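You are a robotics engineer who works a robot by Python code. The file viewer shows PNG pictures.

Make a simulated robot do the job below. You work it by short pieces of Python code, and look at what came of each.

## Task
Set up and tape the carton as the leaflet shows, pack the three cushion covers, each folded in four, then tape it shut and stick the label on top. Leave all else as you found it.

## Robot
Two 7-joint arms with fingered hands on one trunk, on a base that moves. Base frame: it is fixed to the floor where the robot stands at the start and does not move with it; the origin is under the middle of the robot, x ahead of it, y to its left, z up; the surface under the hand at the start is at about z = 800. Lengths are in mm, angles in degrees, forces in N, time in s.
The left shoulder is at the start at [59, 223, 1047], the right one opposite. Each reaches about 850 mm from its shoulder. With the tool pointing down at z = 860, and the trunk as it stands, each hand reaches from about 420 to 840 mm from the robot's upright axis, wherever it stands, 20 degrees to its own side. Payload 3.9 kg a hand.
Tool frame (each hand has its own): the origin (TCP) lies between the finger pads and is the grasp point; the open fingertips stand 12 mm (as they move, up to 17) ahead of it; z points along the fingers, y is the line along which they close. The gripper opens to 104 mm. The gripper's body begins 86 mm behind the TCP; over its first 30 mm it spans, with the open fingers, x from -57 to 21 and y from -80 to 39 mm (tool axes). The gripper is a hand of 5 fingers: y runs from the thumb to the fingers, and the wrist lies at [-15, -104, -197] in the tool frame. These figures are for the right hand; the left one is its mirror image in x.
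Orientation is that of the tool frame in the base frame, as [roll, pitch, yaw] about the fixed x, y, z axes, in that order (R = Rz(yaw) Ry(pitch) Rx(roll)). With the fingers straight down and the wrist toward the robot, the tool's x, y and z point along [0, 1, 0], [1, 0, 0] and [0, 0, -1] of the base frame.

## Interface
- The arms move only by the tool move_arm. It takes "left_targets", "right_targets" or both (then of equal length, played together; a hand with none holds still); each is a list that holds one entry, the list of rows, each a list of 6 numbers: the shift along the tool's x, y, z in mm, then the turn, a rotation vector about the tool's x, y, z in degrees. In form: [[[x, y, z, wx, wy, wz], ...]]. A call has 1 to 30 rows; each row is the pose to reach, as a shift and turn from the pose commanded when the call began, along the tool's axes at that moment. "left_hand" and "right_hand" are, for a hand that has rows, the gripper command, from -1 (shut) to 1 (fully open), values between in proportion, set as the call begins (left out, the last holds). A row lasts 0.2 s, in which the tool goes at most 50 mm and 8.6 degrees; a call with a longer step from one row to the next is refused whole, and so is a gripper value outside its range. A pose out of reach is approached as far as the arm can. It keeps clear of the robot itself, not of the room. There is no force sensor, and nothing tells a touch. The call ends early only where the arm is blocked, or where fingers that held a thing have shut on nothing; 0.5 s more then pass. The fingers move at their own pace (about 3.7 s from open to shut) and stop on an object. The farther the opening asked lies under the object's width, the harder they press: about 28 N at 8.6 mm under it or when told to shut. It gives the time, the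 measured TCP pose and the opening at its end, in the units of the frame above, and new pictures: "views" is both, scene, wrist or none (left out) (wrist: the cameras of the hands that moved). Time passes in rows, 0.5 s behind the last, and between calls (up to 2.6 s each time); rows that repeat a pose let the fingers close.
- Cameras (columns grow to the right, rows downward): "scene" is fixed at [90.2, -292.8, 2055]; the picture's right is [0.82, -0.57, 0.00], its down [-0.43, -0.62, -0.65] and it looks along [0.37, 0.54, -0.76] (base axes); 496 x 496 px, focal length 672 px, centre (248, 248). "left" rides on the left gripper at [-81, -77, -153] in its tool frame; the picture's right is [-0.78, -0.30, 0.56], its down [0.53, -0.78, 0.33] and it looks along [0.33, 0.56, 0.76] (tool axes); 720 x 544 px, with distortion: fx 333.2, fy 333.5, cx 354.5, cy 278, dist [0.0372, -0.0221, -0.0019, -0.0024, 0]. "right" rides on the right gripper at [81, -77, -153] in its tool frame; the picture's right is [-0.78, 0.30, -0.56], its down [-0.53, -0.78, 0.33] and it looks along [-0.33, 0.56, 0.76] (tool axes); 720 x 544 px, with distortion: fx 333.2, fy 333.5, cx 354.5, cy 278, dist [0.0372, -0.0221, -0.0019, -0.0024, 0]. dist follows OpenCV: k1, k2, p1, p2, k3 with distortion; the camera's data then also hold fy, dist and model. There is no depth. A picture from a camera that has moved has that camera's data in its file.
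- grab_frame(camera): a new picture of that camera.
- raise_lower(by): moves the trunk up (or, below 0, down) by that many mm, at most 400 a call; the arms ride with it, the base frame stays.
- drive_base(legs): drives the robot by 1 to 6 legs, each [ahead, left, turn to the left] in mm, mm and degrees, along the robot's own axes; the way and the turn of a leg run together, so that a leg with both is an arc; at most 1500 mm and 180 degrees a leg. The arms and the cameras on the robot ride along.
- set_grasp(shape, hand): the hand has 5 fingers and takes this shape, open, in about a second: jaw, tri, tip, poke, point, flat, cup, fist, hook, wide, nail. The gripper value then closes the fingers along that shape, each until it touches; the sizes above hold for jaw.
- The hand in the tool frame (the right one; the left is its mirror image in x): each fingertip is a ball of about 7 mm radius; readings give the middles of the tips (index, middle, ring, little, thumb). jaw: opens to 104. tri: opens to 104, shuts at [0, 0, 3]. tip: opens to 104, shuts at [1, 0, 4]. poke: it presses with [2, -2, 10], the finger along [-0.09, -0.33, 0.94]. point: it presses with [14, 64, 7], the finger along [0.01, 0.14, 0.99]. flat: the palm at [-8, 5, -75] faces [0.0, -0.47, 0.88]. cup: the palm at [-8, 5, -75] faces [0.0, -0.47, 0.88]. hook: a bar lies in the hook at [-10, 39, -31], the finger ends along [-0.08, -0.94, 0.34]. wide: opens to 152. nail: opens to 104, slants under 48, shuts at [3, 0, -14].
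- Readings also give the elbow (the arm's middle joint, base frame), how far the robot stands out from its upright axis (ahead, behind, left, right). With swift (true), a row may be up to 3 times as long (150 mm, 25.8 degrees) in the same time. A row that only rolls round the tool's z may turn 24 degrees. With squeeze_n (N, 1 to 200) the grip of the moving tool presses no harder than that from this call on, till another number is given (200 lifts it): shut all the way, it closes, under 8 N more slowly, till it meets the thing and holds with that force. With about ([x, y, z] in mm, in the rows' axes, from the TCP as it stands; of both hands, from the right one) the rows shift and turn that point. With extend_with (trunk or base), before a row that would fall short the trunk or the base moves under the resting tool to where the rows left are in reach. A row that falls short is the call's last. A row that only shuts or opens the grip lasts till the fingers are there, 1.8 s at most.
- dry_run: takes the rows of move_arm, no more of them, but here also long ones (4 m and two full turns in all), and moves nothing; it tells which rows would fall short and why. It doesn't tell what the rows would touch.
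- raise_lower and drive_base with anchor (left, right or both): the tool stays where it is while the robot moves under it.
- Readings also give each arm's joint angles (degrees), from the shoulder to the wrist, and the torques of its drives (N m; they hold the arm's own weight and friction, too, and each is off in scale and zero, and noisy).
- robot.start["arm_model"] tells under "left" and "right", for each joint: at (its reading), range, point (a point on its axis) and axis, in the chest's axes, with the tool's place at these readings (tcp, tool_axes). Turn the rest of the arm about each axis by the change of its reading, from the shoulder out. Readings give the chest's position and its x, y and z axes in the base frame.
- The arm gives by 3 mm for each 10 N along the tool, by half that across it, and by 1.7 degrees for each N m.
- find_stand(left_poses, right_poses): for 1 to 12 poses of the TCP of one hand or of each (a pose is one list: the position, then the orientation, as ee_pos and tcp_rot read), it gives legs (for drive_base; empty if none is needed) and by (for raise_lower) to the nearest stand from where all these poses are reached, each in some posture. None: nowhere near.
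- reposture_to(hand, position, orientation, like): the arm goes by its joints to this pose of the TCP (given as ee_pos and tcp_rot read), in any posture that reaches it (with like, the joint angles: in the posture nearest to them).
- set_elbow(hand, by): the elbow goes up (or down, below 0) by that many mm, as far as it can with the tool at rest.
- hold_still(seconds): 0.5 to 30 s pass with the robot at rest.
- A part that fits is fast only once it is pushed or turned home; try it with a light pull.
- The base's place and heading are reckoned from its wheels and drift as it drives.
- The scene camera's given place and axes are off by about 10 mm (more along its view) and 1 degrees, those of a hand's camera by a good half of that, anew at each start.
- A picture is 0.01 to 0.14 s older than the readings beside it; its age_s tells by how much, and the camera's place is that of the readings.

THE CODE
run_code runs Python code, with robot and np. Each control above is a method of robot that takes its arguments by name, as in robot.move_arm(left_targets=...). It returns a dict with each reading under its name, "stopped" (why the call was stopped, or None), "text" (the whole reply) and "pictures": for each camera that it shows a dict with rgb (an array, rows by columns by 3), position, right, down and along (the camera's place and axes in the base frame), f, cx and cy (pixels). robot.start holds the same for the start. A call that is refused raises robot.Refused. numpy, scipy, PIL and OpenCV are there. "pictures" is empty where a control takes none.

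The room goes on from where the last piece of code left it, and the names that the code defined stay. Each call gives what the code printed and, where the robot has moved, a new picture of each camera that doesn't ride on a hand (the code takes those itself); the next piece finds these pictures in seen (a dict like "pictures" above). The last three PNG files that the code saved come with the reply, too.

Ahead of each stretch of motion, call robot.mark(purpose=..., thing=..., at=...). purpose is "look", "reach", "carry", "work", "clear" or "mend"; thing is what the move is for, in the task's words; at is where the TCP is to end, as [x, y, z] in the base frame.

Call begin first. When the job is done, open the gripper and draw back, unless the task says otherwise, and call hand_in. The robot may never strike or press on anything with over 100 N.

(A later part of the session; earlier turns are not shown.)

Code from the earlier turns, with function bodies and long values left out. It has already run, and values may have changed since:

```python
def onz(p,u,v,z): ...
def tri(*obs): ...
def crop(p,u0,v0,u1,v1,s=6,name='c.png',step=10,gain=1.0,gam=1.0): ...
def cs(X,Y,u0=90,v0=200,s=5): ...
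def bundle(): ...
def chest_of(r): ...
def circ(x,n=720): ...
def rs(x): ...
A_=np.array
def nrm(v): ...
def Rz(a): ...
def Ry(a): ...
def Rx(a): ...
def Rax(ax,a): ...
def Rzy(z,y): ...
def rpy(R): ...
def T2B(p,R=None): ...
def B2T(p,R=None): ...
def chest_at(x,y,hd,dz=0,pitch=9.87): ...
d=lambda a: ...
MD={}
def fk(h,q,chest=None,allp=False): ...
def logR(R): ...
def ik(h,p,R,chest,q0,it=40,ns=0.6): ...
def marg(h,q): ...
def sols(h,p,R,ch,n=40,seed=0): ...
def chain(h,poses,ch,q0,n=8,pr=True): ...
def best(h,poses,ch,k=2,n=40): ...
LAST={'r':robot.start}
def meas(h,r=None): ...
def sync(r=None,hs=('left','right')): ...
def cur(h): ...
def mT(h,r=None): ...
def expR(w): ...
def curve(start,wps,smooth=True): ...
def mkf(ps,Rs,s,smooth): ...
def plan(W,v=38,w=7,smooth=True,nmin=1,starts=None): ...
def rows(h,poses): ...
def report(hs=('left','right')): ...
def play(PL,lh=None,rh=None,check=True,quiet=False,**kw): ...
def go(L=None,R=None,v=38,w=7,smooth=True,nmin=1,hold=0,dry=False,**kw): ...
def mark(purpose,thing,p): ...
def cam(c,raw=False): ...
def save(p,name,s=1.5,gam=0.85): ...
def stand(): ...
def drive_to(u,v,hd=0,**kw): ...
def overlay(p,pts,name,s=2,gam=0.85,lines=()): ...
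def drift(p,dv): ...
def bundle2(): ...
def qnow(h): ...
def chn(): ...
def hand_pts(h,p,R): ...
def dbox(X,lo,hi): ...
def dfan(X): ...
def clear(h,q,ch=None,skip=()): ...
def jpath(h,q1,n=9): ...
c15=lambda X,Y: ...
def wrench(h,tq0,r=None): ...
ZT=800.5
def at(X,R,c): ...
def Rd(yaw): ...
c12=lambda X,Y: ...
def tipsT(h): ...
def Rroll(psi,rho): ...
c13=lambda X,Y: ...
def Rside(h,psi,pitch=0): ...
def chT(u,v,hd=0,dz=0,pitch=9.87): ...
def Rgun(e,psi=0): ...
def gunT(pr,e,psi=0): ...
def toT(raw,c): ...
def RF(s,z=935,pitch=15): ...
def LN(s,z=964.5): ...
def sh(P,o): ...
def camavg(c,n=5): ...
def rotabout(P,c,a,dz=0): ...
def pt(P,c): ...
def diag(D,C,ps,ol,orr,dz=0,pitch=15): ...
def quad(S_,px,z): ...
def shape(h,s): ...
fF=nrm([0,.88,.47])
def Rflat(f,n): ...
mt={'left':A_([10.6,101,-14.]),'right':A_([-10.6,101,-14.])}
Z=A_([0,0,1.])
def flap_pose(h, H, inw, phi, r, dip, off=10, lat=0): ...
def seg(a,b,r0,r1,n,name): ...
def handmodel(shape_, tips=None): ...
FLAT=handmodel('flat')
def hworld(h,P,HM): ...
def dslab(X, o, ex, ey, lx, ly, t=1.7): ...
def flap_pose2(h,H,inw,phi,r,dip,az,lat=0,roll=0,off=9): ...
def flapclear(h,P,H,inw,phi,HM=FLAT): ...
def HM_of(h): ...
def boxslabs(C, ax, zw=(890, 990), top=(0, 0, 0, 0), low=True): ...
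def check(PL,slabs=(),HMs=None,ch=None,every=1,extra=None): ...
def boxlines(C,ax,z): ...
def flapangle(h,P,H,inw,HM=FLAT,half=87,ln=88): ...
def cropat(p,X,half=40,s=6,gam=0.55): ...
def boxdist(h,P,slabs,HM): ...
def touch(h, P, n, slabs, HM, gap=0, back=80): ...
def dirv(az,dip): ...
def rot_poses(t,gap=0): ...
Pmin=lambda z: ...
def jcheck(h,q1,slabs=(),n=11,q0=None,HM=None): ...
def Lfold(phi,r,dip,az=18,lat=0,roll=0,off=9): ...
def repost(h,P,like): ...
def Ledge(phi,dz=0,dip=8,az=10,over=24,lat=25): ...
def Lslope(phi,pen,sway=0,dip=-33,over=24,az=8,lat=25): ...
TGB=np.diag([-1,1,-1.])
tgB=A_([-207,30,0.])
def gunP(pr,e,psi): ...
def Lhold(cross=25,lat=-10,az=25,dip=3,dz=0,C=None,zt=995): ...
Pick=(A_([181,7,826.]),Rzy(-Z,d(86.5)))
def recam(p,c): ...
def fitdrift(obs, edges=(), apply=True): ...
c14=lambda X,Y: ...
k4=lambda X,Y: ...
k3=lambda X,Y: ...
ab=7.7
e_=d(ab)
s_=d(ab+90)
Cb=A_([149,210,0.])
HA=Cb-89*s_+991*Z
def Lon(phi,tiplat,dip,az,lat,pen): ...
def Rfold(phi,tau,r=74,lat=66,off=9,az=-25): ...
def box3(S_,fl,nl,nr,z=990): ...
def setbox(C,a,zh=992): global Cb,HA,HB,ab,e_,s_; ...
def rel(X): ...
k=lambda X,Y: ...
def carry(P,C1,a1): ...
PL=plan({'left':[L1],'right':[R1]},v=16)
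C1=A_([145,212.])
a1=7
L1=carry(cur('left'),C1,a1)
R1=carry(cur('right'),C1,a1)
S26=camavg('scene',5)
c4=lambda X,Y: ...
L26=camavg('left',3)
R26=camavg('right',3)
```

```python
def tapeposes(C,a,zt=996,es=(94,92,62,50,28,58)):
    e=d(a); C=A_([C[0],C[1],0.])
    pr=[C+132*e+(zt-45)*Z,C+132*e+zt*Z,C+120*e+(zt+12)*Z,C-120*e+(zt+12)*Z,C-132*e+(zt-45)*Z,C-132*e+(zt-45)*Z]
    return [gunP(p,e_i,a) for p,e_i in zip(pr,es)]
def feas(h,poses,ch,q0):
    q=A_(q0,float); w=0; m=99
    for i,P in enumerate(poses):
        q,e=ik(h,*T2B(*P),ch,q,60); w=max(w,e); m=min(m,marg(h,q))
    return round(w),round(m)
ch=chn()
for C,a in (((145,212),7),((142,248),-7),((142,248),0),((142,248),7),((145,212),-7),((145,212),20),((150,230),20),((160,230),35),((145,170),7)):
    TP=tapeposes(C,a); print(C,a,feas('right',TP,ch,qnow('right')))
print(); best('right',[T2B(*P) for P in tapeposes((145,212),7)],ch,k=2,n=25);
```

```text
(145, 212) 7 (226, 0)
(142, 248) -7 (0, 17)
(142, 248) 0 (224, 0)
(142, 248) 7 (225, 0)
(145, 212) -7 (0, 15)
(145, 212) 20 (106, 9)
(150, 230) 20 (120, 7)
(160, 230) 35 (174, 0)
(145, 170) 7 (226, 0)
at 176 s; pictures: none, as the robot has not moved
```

```python
print([np.round(x,2) for x in ch], MD['right']['rg'].T)
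for C,a in (((142,248),-7),((145,212),-7),((145,212),0),((145,212),7),((142,248),-15)):
    print('==',C,a)
    TP=tapeposes(C,a)
    best('right',[T2B(*P) for P in TP],ch,k=2,n=25)
```

```text
[array([-122.8,   30.6, 1182.6]), array([[ 0.99, -0.13,  0.03],
       [ 0.13,  0.99,  0.01],
       [-0.04, -0.  ,  1.  ]])] [[ -66.  -23. -147.    2. -164. -115. -172.]
 [ 170.  147.  147.  144.  164.  115.  172.]]
== (142, 248) -7
-- 0 10
right [ 317.  227. 1155.] err 0.0 marg 11 q [  95.   -6. -119.   26.   50.   19.  160.] elb [ -83.  -84. 1189.] wr [ 189.   44. 1148.]
right [ 310.  227. 1202.] err 0.0 marg 13 q [ 101.   -4. -120.   33.   55.   16.  156.] elb [ -84.  -98. 1222.] wr [ 182.   44. 1190.]
right [ 191.  242. 1205.] err 0.0 marg 24 q [ 65.   6. -53.  74.  31.  -5.  88.] elb [-109. -157. 1045.] wr [  82.   57. 1143.]
right [ -86.  276. 1186.] err 0.0 marg 19 q [ 26.  -3. -51. 125.  -5. -30.  77.] elb [-263. -103.  888.] wr [-180.   89. 1107.]
right [-156.  285. 1075.] err 0.0 marg 19 q [  8.   5. -56. 117. -22.   6.  66.] elb [-359. -146.  857.] wr [-216.   93.  975.]
right [ -73.  274. 1142.] err 0.0 marg 21 q [ 21.  -2. -50. 122.  -6. -28.  82.] elb [-289. -111.  876.] wr [-177.   88. 1074.]
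-- 0 5
right [ 317.  227. 1155.] err 0.0 marg 6 q [ 76. -15. -10.  26.  72. -31.  28.] elb [ -98.  -47. 1114.] wr [ 189.   44. 1148.]
right [ 310.  227. 1202.] err 0.0 marg 8 q [ 78. -12. -22.  33.  73. -29.  41.] elb [ -93.  -62. 1121.] wr [ 182.   44. 1190.]
right [ 191.  242. 1205.] err 0.0 marg 13 q [ 58.  -1. -38.  74.  64. -14.  41.] elb [-127. -119. 1012.] wr [  82.   57. 1143.]
right [ -86.  276. 1186.] err 0.0 marg 12 q [ 17. -11. -45. 125.  11. -30.  53.] elb [-308.  -62.  877.] wr [-180.   89. 1107.]
right [-156.  285. 1075.] err 0.0 marg 15 q [ 10.   6. -58. 117.   2.   6.  44.] elb [-349. -153.  859.] wr [-216.   93.  975.]
right [ -73.  274. 1142.] err 0.0 marg 15 q [ 13.  -8. -45. 122.  10. -28.  58.] elb [-329.  -74.  869.] wr [-177.   88. 1074.]
== (145, 212) -7
-- 0 9
right [ 320.  191. 1155.] err 0.0 marg 9 q [ 73. -12. -10.  32.  70. -35.  31.] elb [ -97.  -68. 1097.] wr [ 192.    8. 1148.]
right [ 313.  191. 1202.] err 0.0 marg 12 q [ 75.  -8. -19.  38.  72. -33.  41.] elb [ -92.  -82. 1107.] wr [ 185.    8. 1190.]
right [ 194.  206. 1205.] err 0.0 marg 16 q [ 55.   1. -32.  77.  70. -19.  32.] elb [-134. -131.  999.] wr [  85.   21. 1143.]
right [ -83.  240. 1186.] err 0.0 marg 15 q [ 17.  -6. -41. 129.  18. -32.  50.] elb [-309.  -86.  872.] wr [-177.   53. 1107.]
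right [-153.  249. 1075.] err 0.0 marg 15 q [ 11.  13. -57. 122.  11.   7.  39.] elb [-346. -191.  864.] wr [-213.   57.  975.]
right [ -70.  238. 1142.] err 0.0 marg 17 q [ 12.  -5. -40. 127.  18. -30.  53.] elb [-334.  -95.  864.] wr [-174.   52. 1074.]
-- 0 6
right [ 320.  191. 1155.] err 0.0 marg 9 q [  74.  -10.  -16.   32. -104.   33. -148.] elb [ -95.  -76. 1098.] wr [ 192.    8. 1148.]
right [ 313.  191. 1202.] err 0.0 marg 14 q [  77.   -5.  -29.   38. -100.   30. -137.] elb [ -89.  -97. 1113.] wr [ 185.    8. 1190.]
right [ 194.  206. 1205.] err 0.0 marg 20 q [  61.    8.  -46.   77. -112.    9. -133.] elb [-119. -171. 1027.] wr [  85.   21. 1143.]
right [ -83.  240. 1186.] err 0.0 marg 5 q [  15.   -9.  -39.  129. -159.   33. -135.] elb [-319.  -74.  871.] wr [-177.   53. 1107.]
right [-153.  249. 1075.] err 0.0 marg 8 q [  13.   14.  -58.  122. -151.   -8. -158.] elb [-337. -197.  867.] wr [-213.   57.  975.]
right [ -70.  238. 1142.] err 0.0 marg 12 q [   7.  -11.  -36.  127. -152.   33. -142.] elb [-361.  -61.  865.] wr [-174.   52. 1074.]
== (145, 212) 0
== (145, 212) 7
== (142, 248) -15
-- 0 12
right [ 312.  202. 1155.] err 0.0 marg 27 q [ 80.   4. -69.  47.  57.  -9. 104.] elb [ -84. -139. 1123.] wr [ 160.   39. 1148.]
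right [ 305.  204. 1202.] err 0.0 marg 27 q [ 82.   4. -64.  50.  52. -14. 104.] elb [ -83. -141. 1133.] wr [ 153.   41. 1190.]
right [ 190.  235. 1205.] err 0.0 marg 25 q [ 58.   2. -45.  80.   5. -15. 101.] elb [-126. -136. 1011.] wr [  56.   67. 1143.]
right [ -80.  308. 1186.] err 0.0 marg 15 q [ 27.  -8. -58. 120. -30. -35.  93.] elb [-261.  -72.  895.] wr [-199.  135. 1107.]
right [-148.  326. 1075.] err 0.0 marg 12 q [ -4. -11. -51. 111. -63.  11.  89.] elb [-428.  -60.  863.] wr [-234.  145.  975.]
right [ -67.  304. 1142.] err 0.0 marg 14 q [ 24.  -6. -58. 118. -34. -34. 103.] elb [-278.  -86.  884.] wr [-196.  134. 1074.]
-- 0 9
right [ 312.  202. 1155.] err 0.0 marg 23 q [ 85.   5. -81.  47.  42.  -5. 130.] elb [ -81. -145. 1144.] wr [ 160.   39. 1148.]
right [ 305.  204. 1202.] err 0.0 marg 28 q [ 86.   5. -75.  50.  47. -10. 120.] elb [ -80. -149. 1155.] wr [ 153.   41. 1190.]
right [ 190.  235. 1205.] err 0.0 marg 27 q [ 60.   4. -47.  80.   0. -15. 109.] elb [-123. -143. 1017.] wr [  56.   67. 1143.]
right [ -80.  308. 1186.] err 0.0 marg 16 q [ 30.  -7. -60. 120. -32. -37.  98.] elb [-246.  -82.  901.] wr [-199.  135. 1107.]
right [-148.  326. 1075.] err 0.0 marg 10 q [ -6. -13. -50. 111. -71.  14.  95.] elb [-440.  -49.  867.] wr [-234.  145.  975.]
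right [ -67.  304. 1142.] err 0.0 marg 13 q [ 26.  -4. -60. 118. -36. -36. 108.] elb [-264.  -95.  889.] wr [-196.  134. 1074.]
at 176 s; pictures: none, as the robot has not moved
```

```python
setbox([142,248],-7.3)
print(rel(tipsT('left')),rel(tipsT('right')))
print('A near tip',tri((S26,*c4(227,519)),(R26,379/1.5,127/1.5)))
print('A far tip',tri((S26,*c4(675,248)),(L26,233/1.5,222/1.5)))
print('B near tip',tri((S26,*c4(188,512)),(L26,852/1.5,200/1.5),(R26,327/1.5,236/1.5)))
print('nr',tri((S26,*c4(283,689)),(R26,265/1.5,356/1.5),(L26,922/1.5,10/1.5)))
X=hworld('left',mT('left'),FLAT)
for n,x,r_ in zip(FLAT[0],rel(X),FLAT[2]): print(n,x,r_,end=' | ')
P=cur('left'); f=P[1]@fF; print('\nf az',np.degrees(np.arctan2(f[1],f[0]))-(ab-90),'dip',-np.degrees(np.arcsin(f[2])))
```

```text
[[  34.  -50. 1004.]
 [  60.  -47. 1004.]
 [  74.  -26. 1004.]
 [  78.    7. 1005.]
 [ -13.  -26. 1008.]] [[ -22. -104. 1033.]
 [  -3. -106. 1037.]
 [  11. -113. 1038.]
 [  23. -125. 1056.]
 [ -50. -207.  993.]]
A near tip (array([  16.4,  212.7, 1074.4]), [1.5, 1.5])
A far tip (array([ 249. ,  183.6, 1073.5]), [0.6, 0.6])
B near tip (array([  29.2,  262.3, 1000.2]), [1.1, 2.3, 1.3])
nr (array([  7.5, 175.4, 990.4]), [2.5, 1.2, 1.4])
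wrist [ -77.  177. 1085.] 46.0 | neck [ -55.  142. 1060.] 34.0 | neck [ -40.  118. 1044.] 28.0 | cam [-137.   92. 1060.] 22.0 | cam [-107.  112. 1062.] 9.0 | palm [ -10.  115. 1034.] 17.0 | palm [   2.   95. 1031.] 16.0 | palm [  15.   75. 1028.] 15.0 | palm [  28.   55. 1025.] 14.0 | palm [ -30.  102. 1034.] 17.0 | palm [ -17.   82. 1031.] 16.0 | palm [  -4.   62. 1028.] 15.0 | palm [   8.   42. 1025.] 14.0 | palm [ -46.   92. 1035.] 17.0 | palm [ -33.   72. 1032.] 16.0 | palm [ -20.   52. 1028.] 15.0 | palm [  -8.   32. 1025.] 14.0 | fing [  -5.   24. 1020.] 10.0 | fing [   3.    9. 1017.] 9.4 | fing [  11.   -5. 1013.] 8.8 | fing [  19.  -20. 1009.] 8.2 | fing [  27.  -34. 1005.] 7.6 | fing [  35.  -49. 1001.] 7.0 | fing [  11.   31. 1021.] 10.0 | fing [  20.   16. 1016.] 9.4 | fing [  30.    1. 1011.] 8.8 | fing [  39.  -14. 1007.] 8.2 | fing [  49.  -30. 1002.] 7.6 | fing [ 59. -45. 997.] 7.0 | fing [  24.   43. 1022.] 10.0 | fing [  33.   29. 1017.] 9.4 | fing [  43.   15. 1012.] 8.8 | fing [  52.    2. 1007.] 8.2 | fing [  62.  -12. 1003.] 7.6 | fing [ 71. -25. 998.] 7.0 | fing [  34.   55. 1023.] 10.0 | fing [  42.   45. 1020.] 9.4 | fing [  51.   35. 1016.] 8.8 | fing [  60.   25. 1012.] 8.2 | fing [  68.   16. 1008.] 7.6 | fing [  77.    6. 1004.] 7.0 | thumb [ -53.   85. 1031.] 17.0 | thumb [ -50.   65. 1027.] 15.666666666666666 | thumb [ -47.   45. 1023.] 14.333333333333334 | thumb [ -44.   25. 1020.] 13.0 | thumb [ -44.   25. 1020.] 12.0 | thumb [ -36.    7. 1016.] 10.666666666666666 | thumb [ -29.  -10. 1013.] 9.333333333333334 | thumb [ -21.  -28. 1009.] 8.0 | 
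f az 32.89999999999998 dip 6.000000000000019
at 176 s; pictures: none, as the robot has not moved
```

```python
P0=cur('left')
Lw=[sh(P0,6*s_+30*Z),sh(P0,20*s_+52*Z-6*e_),sh(P0,42*s_+60*Z-40*e_),sh(P0,46*s_+58*Z-76*e_)]
Rs=Rfold(25,20,r=78,lat=40,off=14,az=-15)
PL=plan({'left':Lw,'right':[Rs]},v=18)
slA=[(HA,e_,np.sin(np.radians(25))*s_+np.cos(np.radians(25))*Z,117,89)]
check(PL,slA)
print(rel(hworld('left',Lw[-1],FLAT))[[22,28,34,40,48]])
arc=[Rfold(ph,20,r=r_,lat=40,off=o,az=-15) for ph,r_,o in((30,78,8),(45,75,6),(60,73,5),(75,71,4),(90,70,3))]
PL2=plan({'right':arc},v=12,starts={'right':Rs}); check(PL2)
HMr=HM_of('right')
for P in arc:
    a=hworld('right',P,HMr); b=hworld('left',Lw[-1],FLAT)
    print(round((np.linalg.norm(a[:,None]-b[None],axis=2)-HMr[2][:,None]-FLAT[2][None]).min()),boxdist('right',P,boxslabs(Cb,ab,(890,988),(None,)*4),HMr))
```

```text
left n 9 ikerr 0 marg 50 q [ 51.  59. -41.  94. 112. -59. -48.] {'box': (16, 'fing', 1)}
right n 9 ikerr 0 marg 47 q [ 87.  25. -79.  79. 102. -43. -21.] {'box': (3, 'fing', 8)}
hands 46 2
[[ -38.   -6. 1054.]
 [ -14.   -1. 1050.]
 [  -2.   18. 1051.]
 [   4.   49. 1058.]
 [ -94.   14. 1063.]]
right n 8 ikerr 0 marg 41 q [ 82.  18. -84.  73.  99. -36. -23.] {}
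53 (np.float64(68.21454075364599), 'fing', array([ 156.59,  189.04, 1060.68]))
39 (np.float64(51.080230053722005), 'thumb', array([ 123.85,  103.49, 1010.81]))
32 (np.float64(36.084363573132606), 'thumb', array([125.37, 115.32, 994.37]))
29 (np.float64(29.193632900825783), 'thumb', array([126.23, 122.09, 975.78]))
30 (np.float64(26.739090386939537), 'thumb', array([126.54, 124.52, 956.54]))
at 176 s; pictures: none, as the robot has not moved
```

```python
mark('mend','left fingers out from under the long flap',Lw[-1][0])
play(PL)
S27=camavg('scene',4); L27=cam('left'); R27=cam('right')
crop(S27,150,260,370,460,4,'s.png',gam=0.8); save(L27,'l.png'); save(R27,'r.png')
```

```text
L p [  77.7  326.6 1000.5] dp [-2.2  2.9  2.2] dr [-0.4 -0.3 -0.1] w 0.0 q [ 53.  61. -43.  94. 114. -58. -48.] tq [12.4  6.8  7.4  2.3  0.6  0.8 -0. ]
R p [ 141.   126.1 1051.3] dp [-0.3 -0.5 -0.4] dr [ 0.2  0.1 -0.2] w 102.3 q [ 88.  26. -81.  80. 104. -42. -22.] tq [15.7  0.2  8.6  0.7  0.3  1.3 -0.1]
at 179 s; pictures: scene, s.png, l.png, r.png
```

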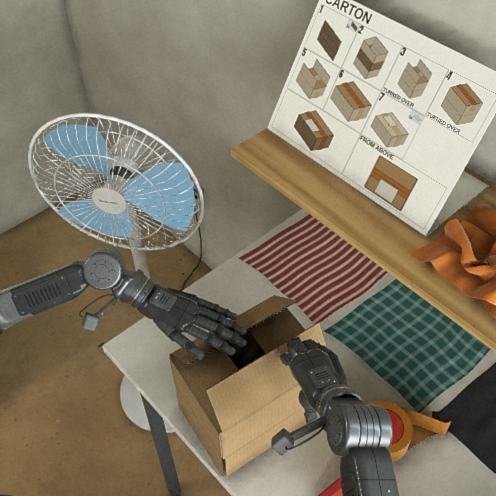

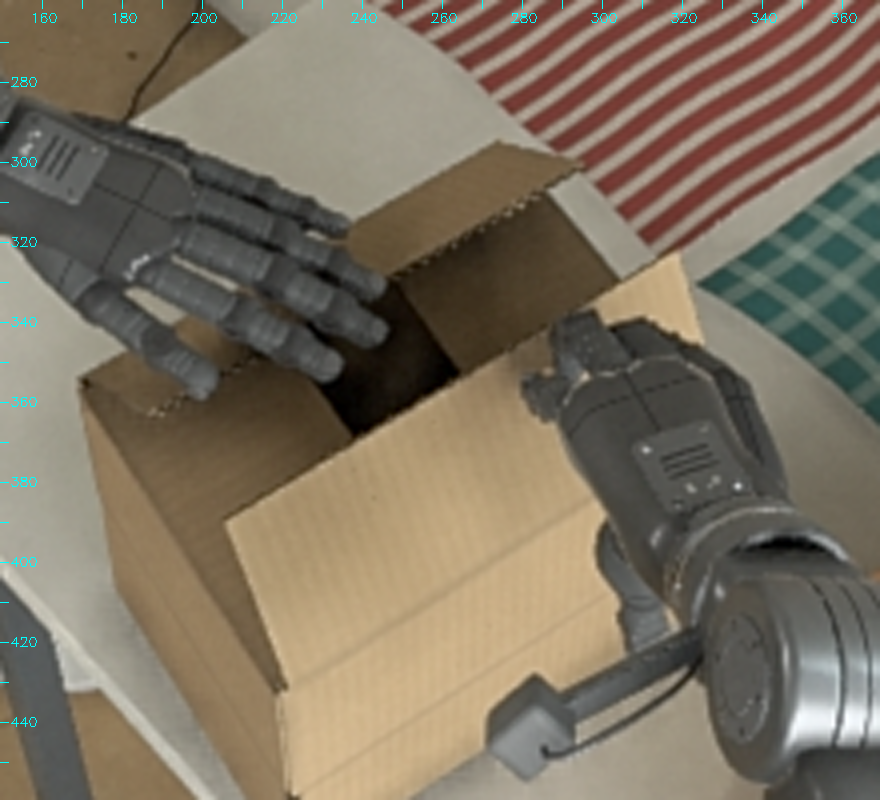

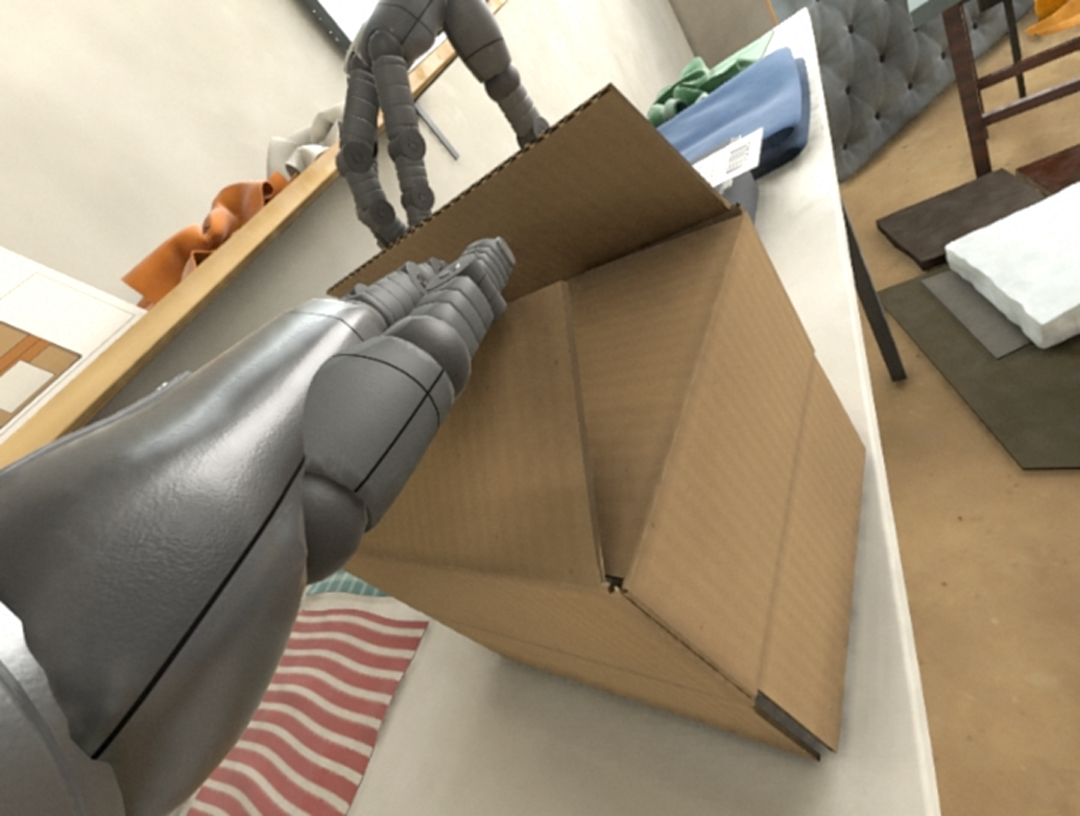

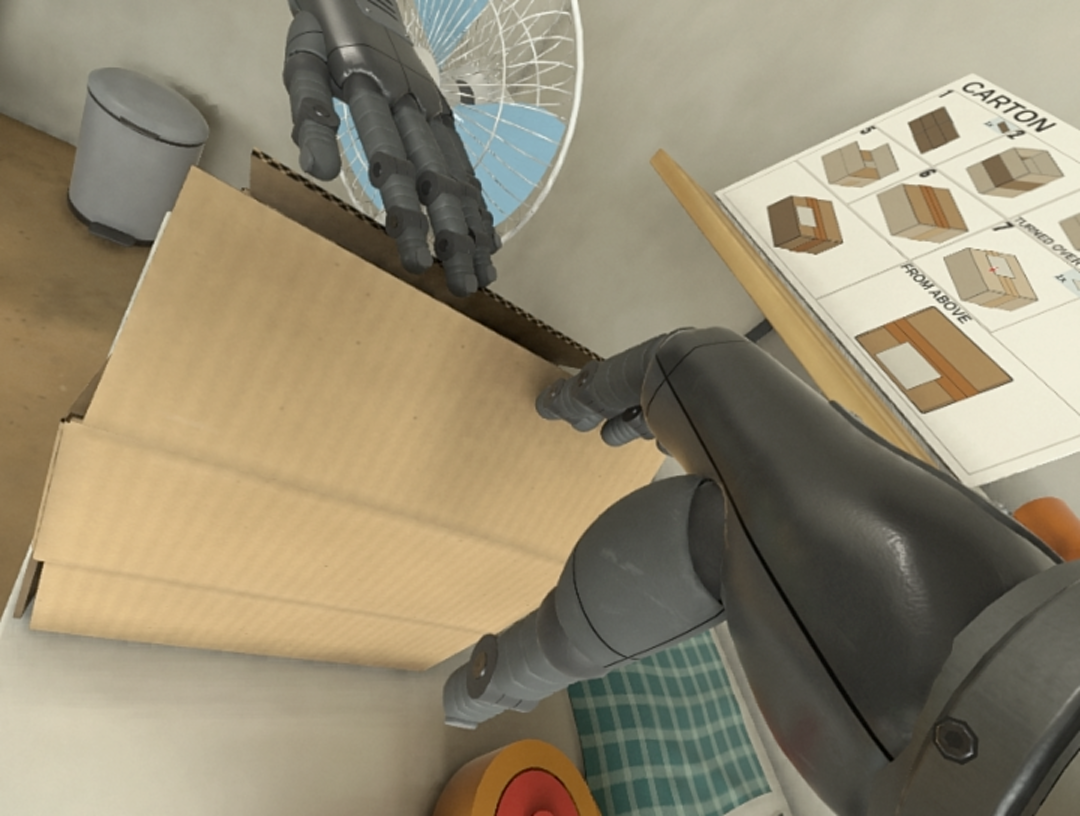

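```python
print(rel(tipsT('left')),rel(tipsT('right')))
arc=[Rfold(ph,20,r=r_,lat=40,off=o,az=-15) for ph,r_,o in((30,76,8),(45,72,6),(60,70,5),(75,69,4),(88,68,3))]
mark('work','long bottom flap',arc[-1][0])
go(R=arc,v=11)
print(rel(tipsT('left')),rel(tipsT('right')))
S28=camavg('scene',4); L28=cam('left'); R28=cam('right')
crop(S28,150,260,370,460,4,'s.png',gam=0.8); save(L28,'l.png'); save(R28,'r.png')
```

```text
[[ -41.   -4. 1060.]
 [ -16.   -1. 1060.]
 [  -2.   20. 1060.]
 [   4.   53. 1062.]
 [ -89.   18. 1066.]] [[  22.  -69. 1065.]
 [  40.  -70. 1070.]
 [  55.  -75. 1071.]
 [  69.  -87. 1089.]
 [  -0. -175. 1030.]]
R p [147.2 173.4 980.3] dp [-0.2 -0.3 -0.2] dr [-0.1 -0.1  0.1] w 102.3 q [ 83.  19. -84.  74. 100. -36. -23.] tq [16.3 -0.7  8.7  1.2  0.3  1.1  0. ]
[[ -40.   -4. 1061.]
 [ -18.   -1. 1059.]
 [  -2.   20. 1060.]
 [   4.   53. 1062.]
 [ -89.   18. 1066.]] [[  21.  -19.  996.]
 [  40.  -22.  999.]
 [  55.  -27. 1000.]
 [  68.  -38. 1018.]
 [   0. -127.  959.]]
at 182 s; pictures: scene, s.png, l.png, r.png
```

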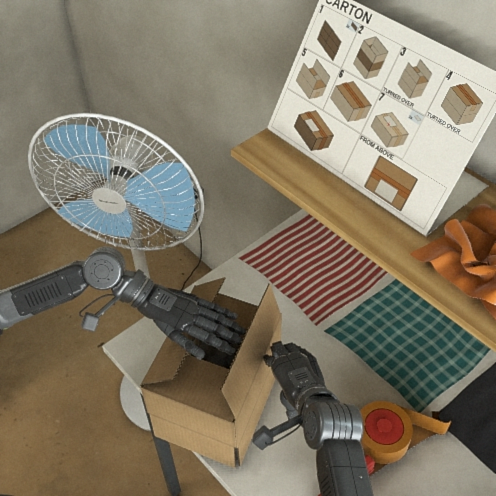

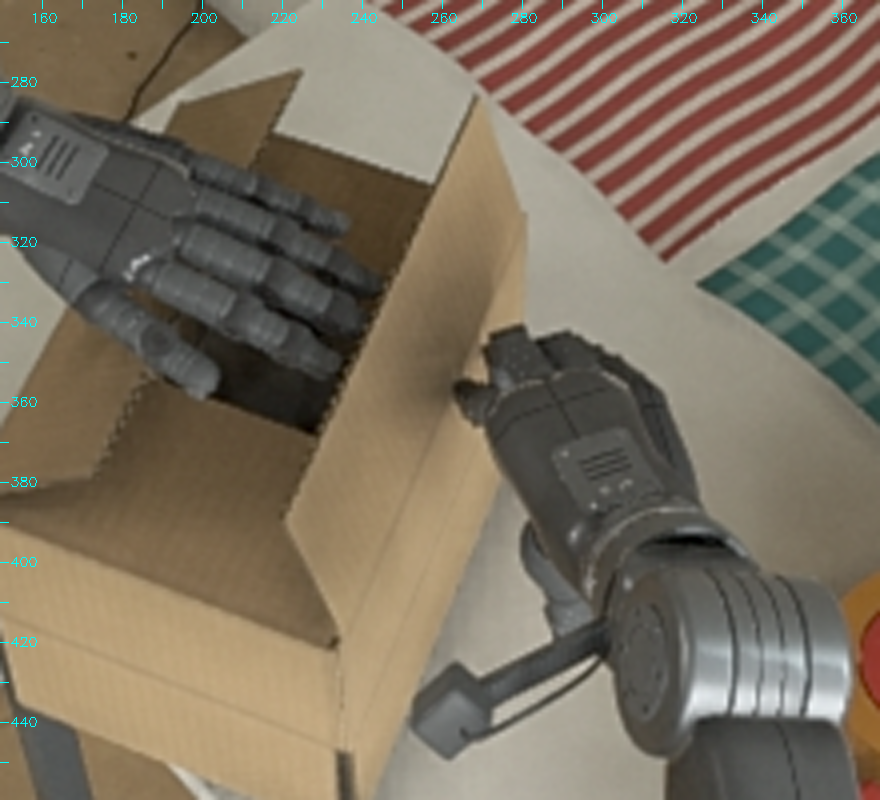

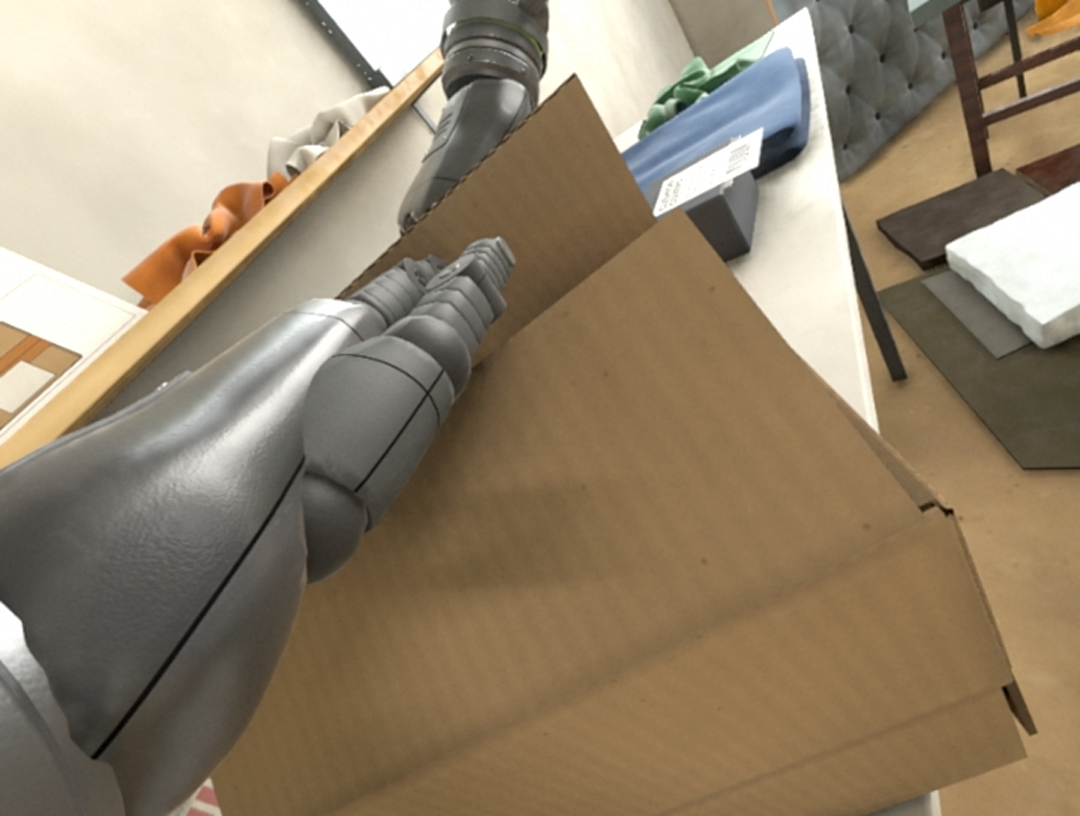

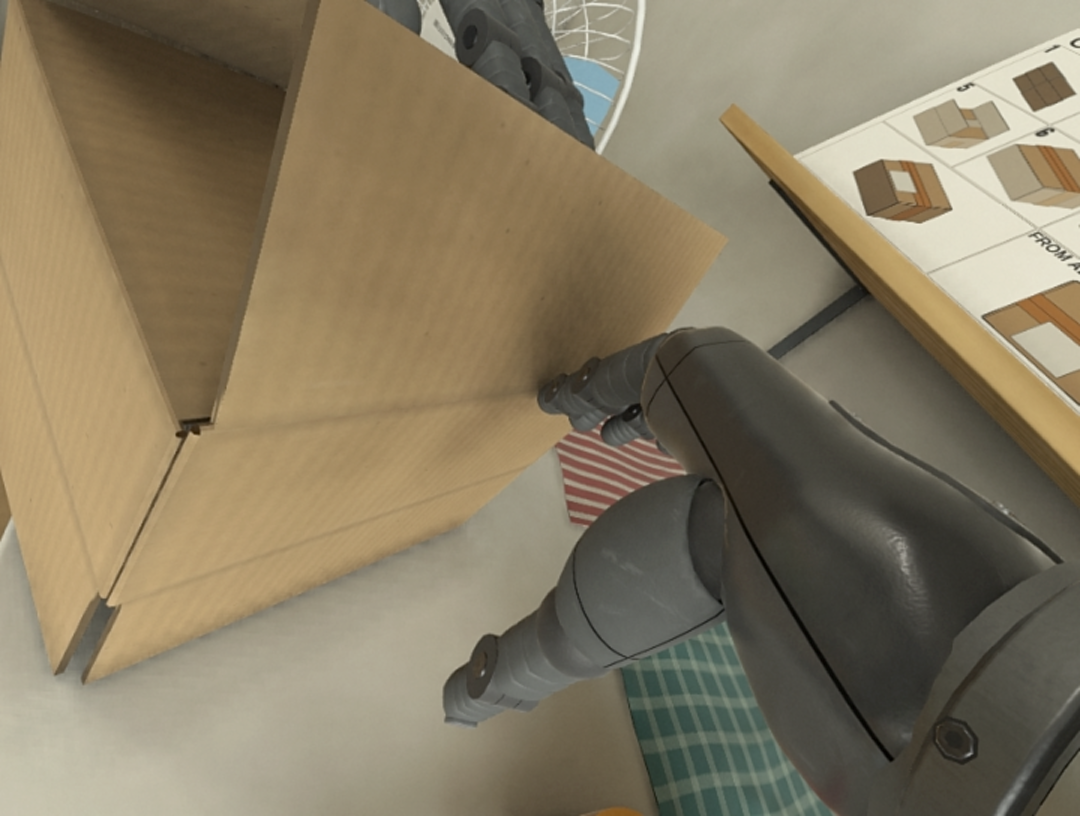

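```python
S28=camavg('scene',6)
crop(S28,120,260,340,480,4,'s.png',gam=0.8)
c5=lambda X,Y:cs(X,Y,120,260,4)
print('nr',tri((S28,*c4(337,640)),(R28,190/1.5,430/1.5),(L28,683/1.5,211/1.5)))
print('nl',onz(L28,942/1.5,510/1.5,991))
print('fr',onz(S28,*c4(526,213),992),'fl',onz(S28,*c4(181,103),992))
print('A far tip',tri((S28,*c4(477,96)),(R28,727/1.5,241/1.5)),'A near tip',tri((S28,*c4(286,519)),(L28,576/1.5,74/1.5)))
print('lower nr',onz(R28,87/1.5,683/1.5,ZT),onz(R28,58/1.5,672/1.5,ZT),'lower fr',onz(R28,453/1.5,527/1.5,ZT))
```

```text
nr (array([  35.1,  168.9, 1000.5]), [4.2, 2.1, 4.2])
nl [-40.15 337.04 991.  ]
fr [254.91 282.74 992.  ] fl [174.98 448.51 992.  ]
A far tip (array([ 239.1,  300.8, 1079.7]), [0.2, 0.2]) A near tip (array([  32.6,  193. , 1080. ]), [1.2, 1.2])
lower nr [ 42.73 174.41 800.5 ] [ 31.88 179.12 800.5 ] lower fr [241.3  278.23 800.5 ]
at 182 s; pictures: s.png
```

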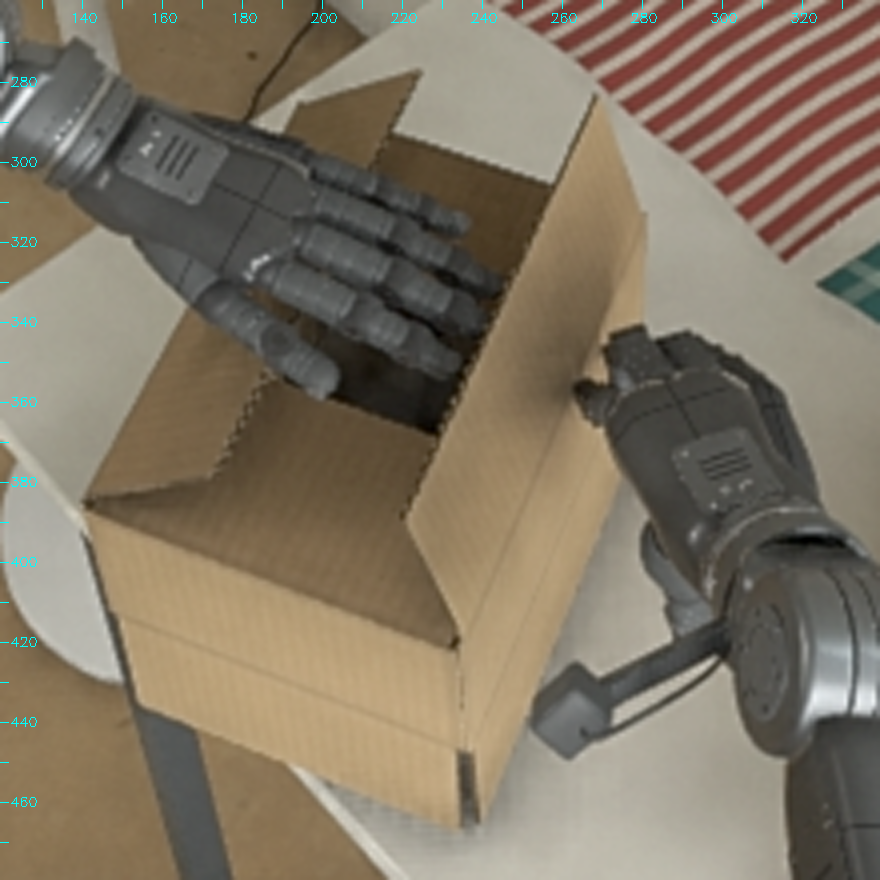

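```python
Q=quad(S28,[c5(301,103),c5(86,506),c5(457,640),c5(646,213)],992)
setbox([107,311],26.2)
def Lwall(C,a,lat=80,z=948,gap=0,az=28,dip=20):
    e=d(a); s=d(a+90); C=A_([C[0],C[1],0.])
    P=at(C+lat*e+(98+gap)*s+z*Z,Rflat(dirv(a-90+az,dip),-Z),mt['left'])
    return P
sl=boxslabs(Cb,ab,(890,988),(88,88,50,14))
Pw=Lwall(Cb,ab); print(rel(hworld('left',Pw,FLAT))[[22,28,34,40,48]],boxdist('left',Pw,sl,FLAT))
P0=cur('left')
def Lfree(lat,s,z,az,dip): return at(Cb+lat*e_+s*s_+z*Z,Rflat(dirv(ab-90+az,dip),-Z),mt['left'])
Lw=[Lfree(0,-10,1073,5,8),Lfree(40,75,1068,16,13),Lfree(72,122,1000,25,18),Lwall(Cb,ab,gap=8)]
C1=A_([145,243.]); a1=-6
sv=(Cb.copy(),ab); setbox(C1,a1); Rs=Rfold(25,20,r=78,lat=72,off=32,az=-15); setbox(*sv)
PL=plan({'left':Lw,'right':[Rs]},v=34); check(PL,sl)
for P in PL['left']: print(rel(pt(P,mt['left'])),[np.round(x) if not isinstance(x,str) else x for x in boxdist('left',P,sl,FLAT)[:2]],end='; ')
# push about the centre of rotation
def cor(C0,a0,C1,a1):
    R=Rz(a1-a0)[:2,:2]; return np.r_[np.linalg.solve(np.eye(2)-R,A_(C1[:2])-R@A_(C0[:2])),0]
O=cor(Cb,ab,C1,a1); print('\nCOR',O,rel(O))
push=[Pw]+[rotabout(Pw,O,(a1-ab)*t) for t in(.25,.5,.75,1)]
q=qnow('left'); chain('left',[T2B(*P) for P in Lw+push],chn(),q);
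```

```text
corners [[175.0, 449.0], [-38.0, 336.0], [41.0, 176.0], [255.0, 283.0]] c [108. 311.] sides [241. 179. 239. 184.] dirs [-152.2  -63.7   26.6  115.7] angles [87.9 91.5 89.7 90.9]
[[ 57.  94. 955.]
 [ 80.  98. 949.]
 [ 95. 116. 952.]
 [104. 144. 964.]
 [  4. 116. 975.]] (np.float64(-3.3974740544414344), 'fing', array([116.45, 420.75, 955.  ]))
left n 10 ikerr 0 marg 45 q [ 39.  80. -44.  96. 104. -44. -33.] {'box': (4, 'fing', 9)}
right n 10 ikerr 0 marg 42 q [ 86.  23. -73.  68. 107. -51. -34.] {'box': (7, 'fing', 0)}
hands 46 0
[  -8.  -52. 1058.] [np.float64(11.0), 'fing']; [  -4.  -25. 1071.] [np.float64(26.0), 'fing']; [   6.    6. 1073.] [np.float64(19.0), 'fing']; [  19.   36. 1071.] [np.float64(19.0), 'fing']; [  35.   67. 1069.] [np.float64(36.0), 'fing']; [  53.   95. 1055.] [np.float64(44.0), 'fing']; [  65.  114. 1027.] [np.float64(34.0), 'fing']; [ 73. 122. 994.] [np.float64(23.0), 'fing']; [ 79. 114. 962.] [np.float64(13.0), 'fing']; [ 80. 106. 948.] [np.float64(5.0), 'fing']; 
COR [  8.2  211.17   0.  ] [-133.  -46.    0.]
left [  56.  374. 1025.] err 0.0 marg 45 q [ 50.  69. -38.  99. 115. -58. -44.] elb [-299.  613. 1108.] wr [ -17.  523. 1174.]
left [  39.  458. 1028.] err 0.0 marg 45 q [ 44.  81. -34.  98. 116. -57. -41.] elb [-347.  632. 1144.] wr [ -52.  581. 1191.]
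left [ 36. 505. 968.] err 0.0 marg 46 q [ 37.  84. -37.  96. 113. -49. -40.] elb [-363.  636. 1152.] wr [ -62.  603. 1144.]
left [ 46. 490. 920.] err 0.0 marg 48 q [ 35.  79. -39.  96. 103. -45. -32.] elb [-349.  630. 1127.] wr [ -51.  579. 1100.]
left [ 50. 483. 920.] err 0.0 marg 47 q [ 36.  78. -39.  97. 100. -46. -30.] elb [-345.  629. 1121.] wr [ -48.  572. 1100.]
left [ 87. 474. 920.] err 0.0 marg 49 q [ 43.  67. -38.  85. 100. -58. -42.] elb [-298.  607. 1085.] wr [   3.  576. 1100.]
left [124. 461. 920.] err 0.0 marg 47 q [ 52.  56. -39.  72.  99. -68. -53.] elb [-247.  577. 1069.] wr [  54.  573. 1100.]
left [157. 442. 920.] err 0.0 marg 39 q [ 60.  47. -41.  57.  98. -76. -64.] elb [-196.  540. 1071.] wr [ 105.  563. 1100.]
left [188. 419. 920.] err 0.0 marg 33 q [ 70.  36. -44.  37.  97. -82. -77.] elb [-145.  491. 1092.] wr [ 153.  546. 1100.]
at 182 s; pictures: none, as the robot has not moved
```

```python
setbox([107.5,311],26.5)
Pw=Lwall(Cb,ab,gap=-1,az=33); print(rel(hworld('left',Pw,FLAT))[[22,28,34,40,48]])
Lw=[Lfree(0,-10,1073,5,8),Lfree(40,75,1068,17,13),Lfree(72,122,1000,28,18),Lwall(Cb,ab,gap=6,az=33)]
O=cor(Cb,ab,C1,a1); push=[Pw]+[rotabout(Pw,O,(a1-ab)*t) for t in(.25,.5,.75,1)]
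check(plan({'left':Lw+push}))
mark('mend','carton, pushed off its place',Lw[-1][0])
go(L=Lw,R=Rs,v=34)
print(rel(tipsT('left')))
S29=camavg('scene',3); crop(S29,120,260,340,480,4,'s.png',gam=0.8)
```

```text
[[ 57.  91. 955.]
 [ 80.  97. 949.]
 [ 93. 116. 952.]
 [100. 145. 964.]
 [  3. 108. 975.]]
left n 14 ikerr 0 marg 39 q [ 66.  41. -47.  49. 100. -76. -67.] {}
L p [ 42.  482.7 920.3] dp [-0.9  2.4  0.4] dr [-0.3 -0.2 -0.3] w 0.0 q [ 39.  82. -46. 101.  97. -40. -21.] tq [ 9.  10.8  7.8  0.6  0.3  0.8 -0.1]
R p [ 177.   101.6 1059. ] dp [-0.2 -0.3 -0.3] dr [-0.2 -0.  -0.2] w 103.3 q [ 88.  24. -76.  68. 110. -49. -34.] tq [15.9  0.6  7.8  1.1  0.4  1.1 -0.1]
[[ 57. 100. 959.]
 [ 84. 100. 958.]
 [ 97. 123. 958.]
 [103. 155. 966.]
 [ 11. 119. 975.]]
at 184 s; pictures: scene, s.png
```

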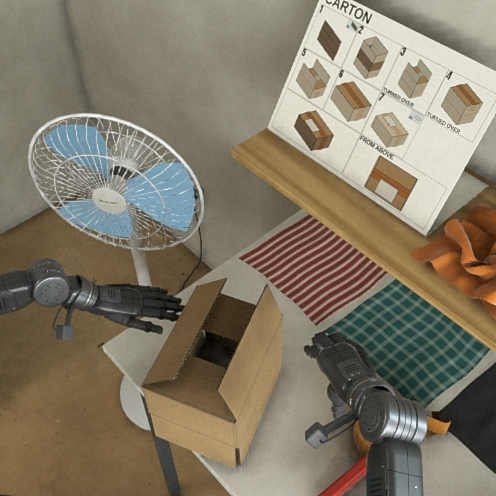

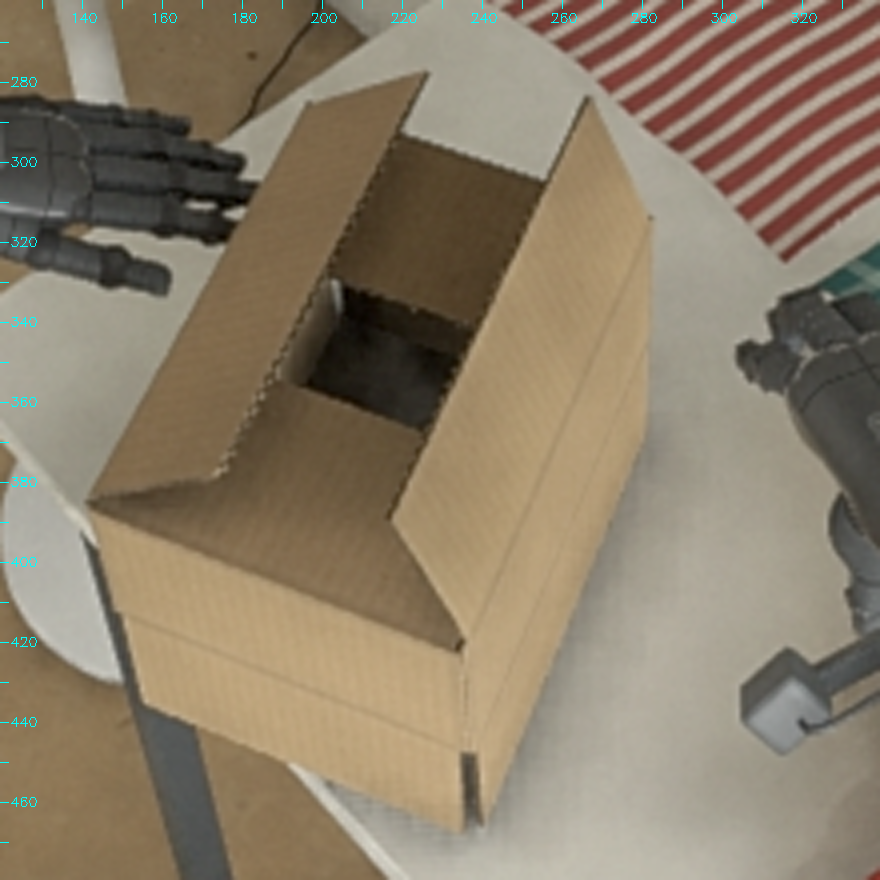

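```python
Q=quad(S29,[c5(308,103),c5(88,501),c5(462,643),c5(652,217)],992)
sync(LAST['r'],['left'])
Pw=sh(cur('left'),-4*s_)
C0=Q.mean(0); O=cor(C0,26.3,C1,a1)
push=[Pw]+[rotabout(Pw,O,(a1-26.3)*t) for t in(.25,.5,.75,1)]
mark('mend','carton, back onto the table',push[-1][0])
go(L=push,v=16,w=4)
S30=camavg('scene',4); crop(S30,150,260,370,460,4,'s.png',gam=0.8); L30=cam('left'); save(L30,'l.png')
```

```text
corners [[178.0, 446.0], [-36.0, 337.0], [42.0, 173.0], [255.0, 279.0]] c [110. 309.] sides [240. 182. 239. 184.] dirs [-153.   -64.7   26.4  115. ] angles [88.  91.6 88.9 91.4]
L p [180.1 422.3 920.2] dp [-0.2  0.2 -0.1] dr [-0.2  0.1  0.2] w 0.0 q [ 67.  42. -48.  48. 102. -76. -68.] tq [16.8  3.6  5.1  3.   0.8  0.4 -0.1]
at 187 s; pictures: scene, s.png, l.png
```

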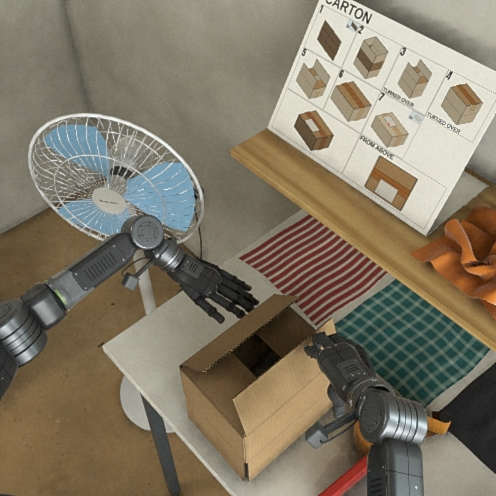

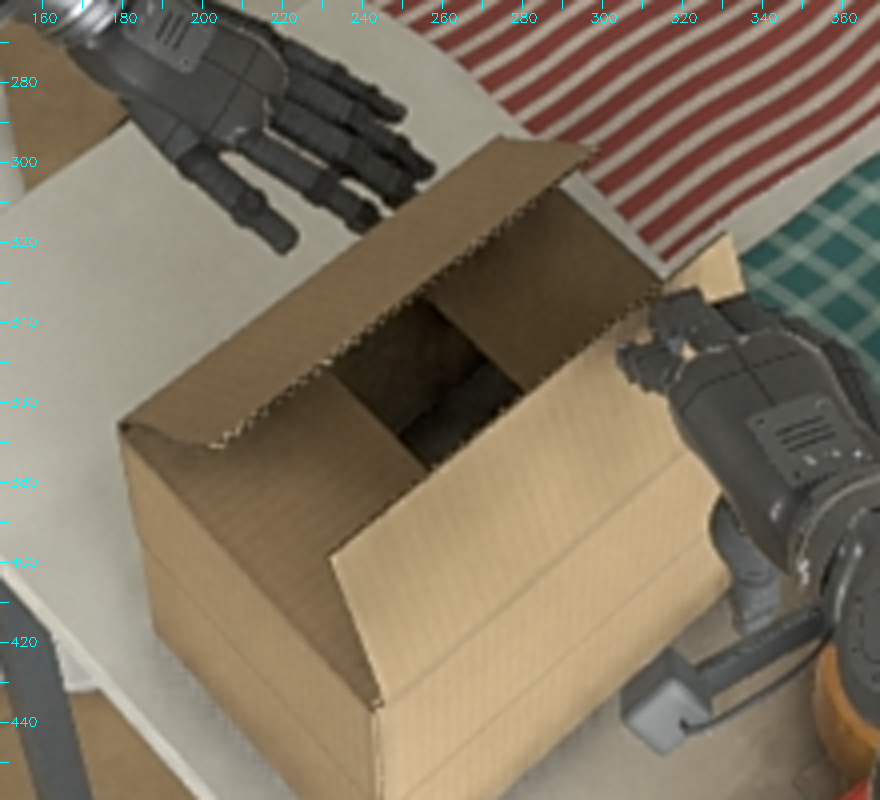

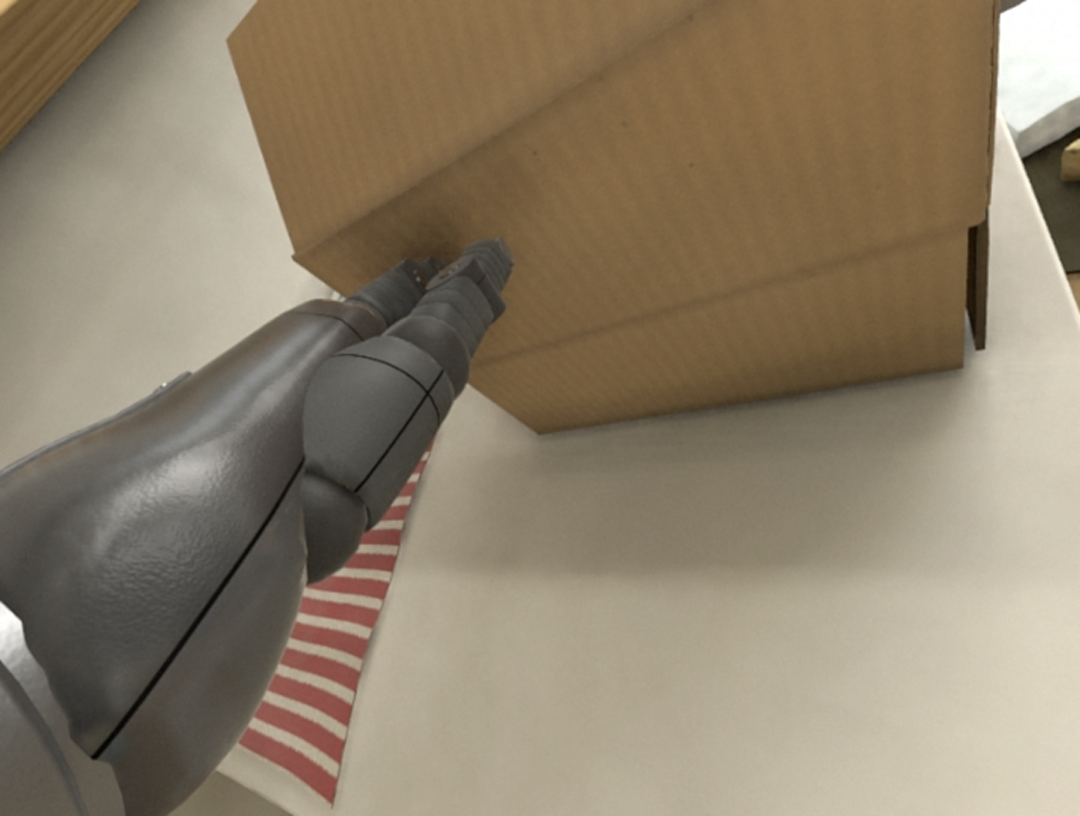

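```python
C,a=box3(S30,c4(500,136),c4(121,426),c4(381,707),992)
R30=cam('right'); save(R30,'r.png')
setbox(C,a)
print(rel(tipsT('left')),rel(tipsT('right')))
print('fl',tri((S30,*c4(500,136)),(L30,294/1.5,256/1.5)))
print('A tips',rel(onz(S30,*c4(332,557),1077)),rel(onz(S30,*c4(726,232),1077)))
print('lower',onz(L30,962/1.5,367/1.5,ZT),onz(L30,540/1.5,434/1.5,ZT))
```

```text
fl,nl,nr [278. 325. 992.] [ 38. 322. 992.] [ 35. 140. 992.] C [156.1 232.5 992. ] ang 0.8 -1.1 len 240.0 182.0
[[ 56. 102. 959.]
 [ 81. 102. 956.]
 [ 98. 121. 958.]
 [108. 152. 966.]
 [ 13. 127. 975.]] [[  35.  -77. 1076.]
 [  51.  -84. 1077.]
 [  65.  -91. 1078.]
 [  77. -103. 1096.]
 [  -2. -183. 1038.]]
fl (array([276.8, 324.3, 993.5]), [0.1, 0.1])
A tips [-120.  -61. 1077.] [ 112.  -62. 1077.]
lower [ 41.28 324.12 800.5 ] [273.96 325.75 800.5 ]
at 187 s; pictures: r.png
```

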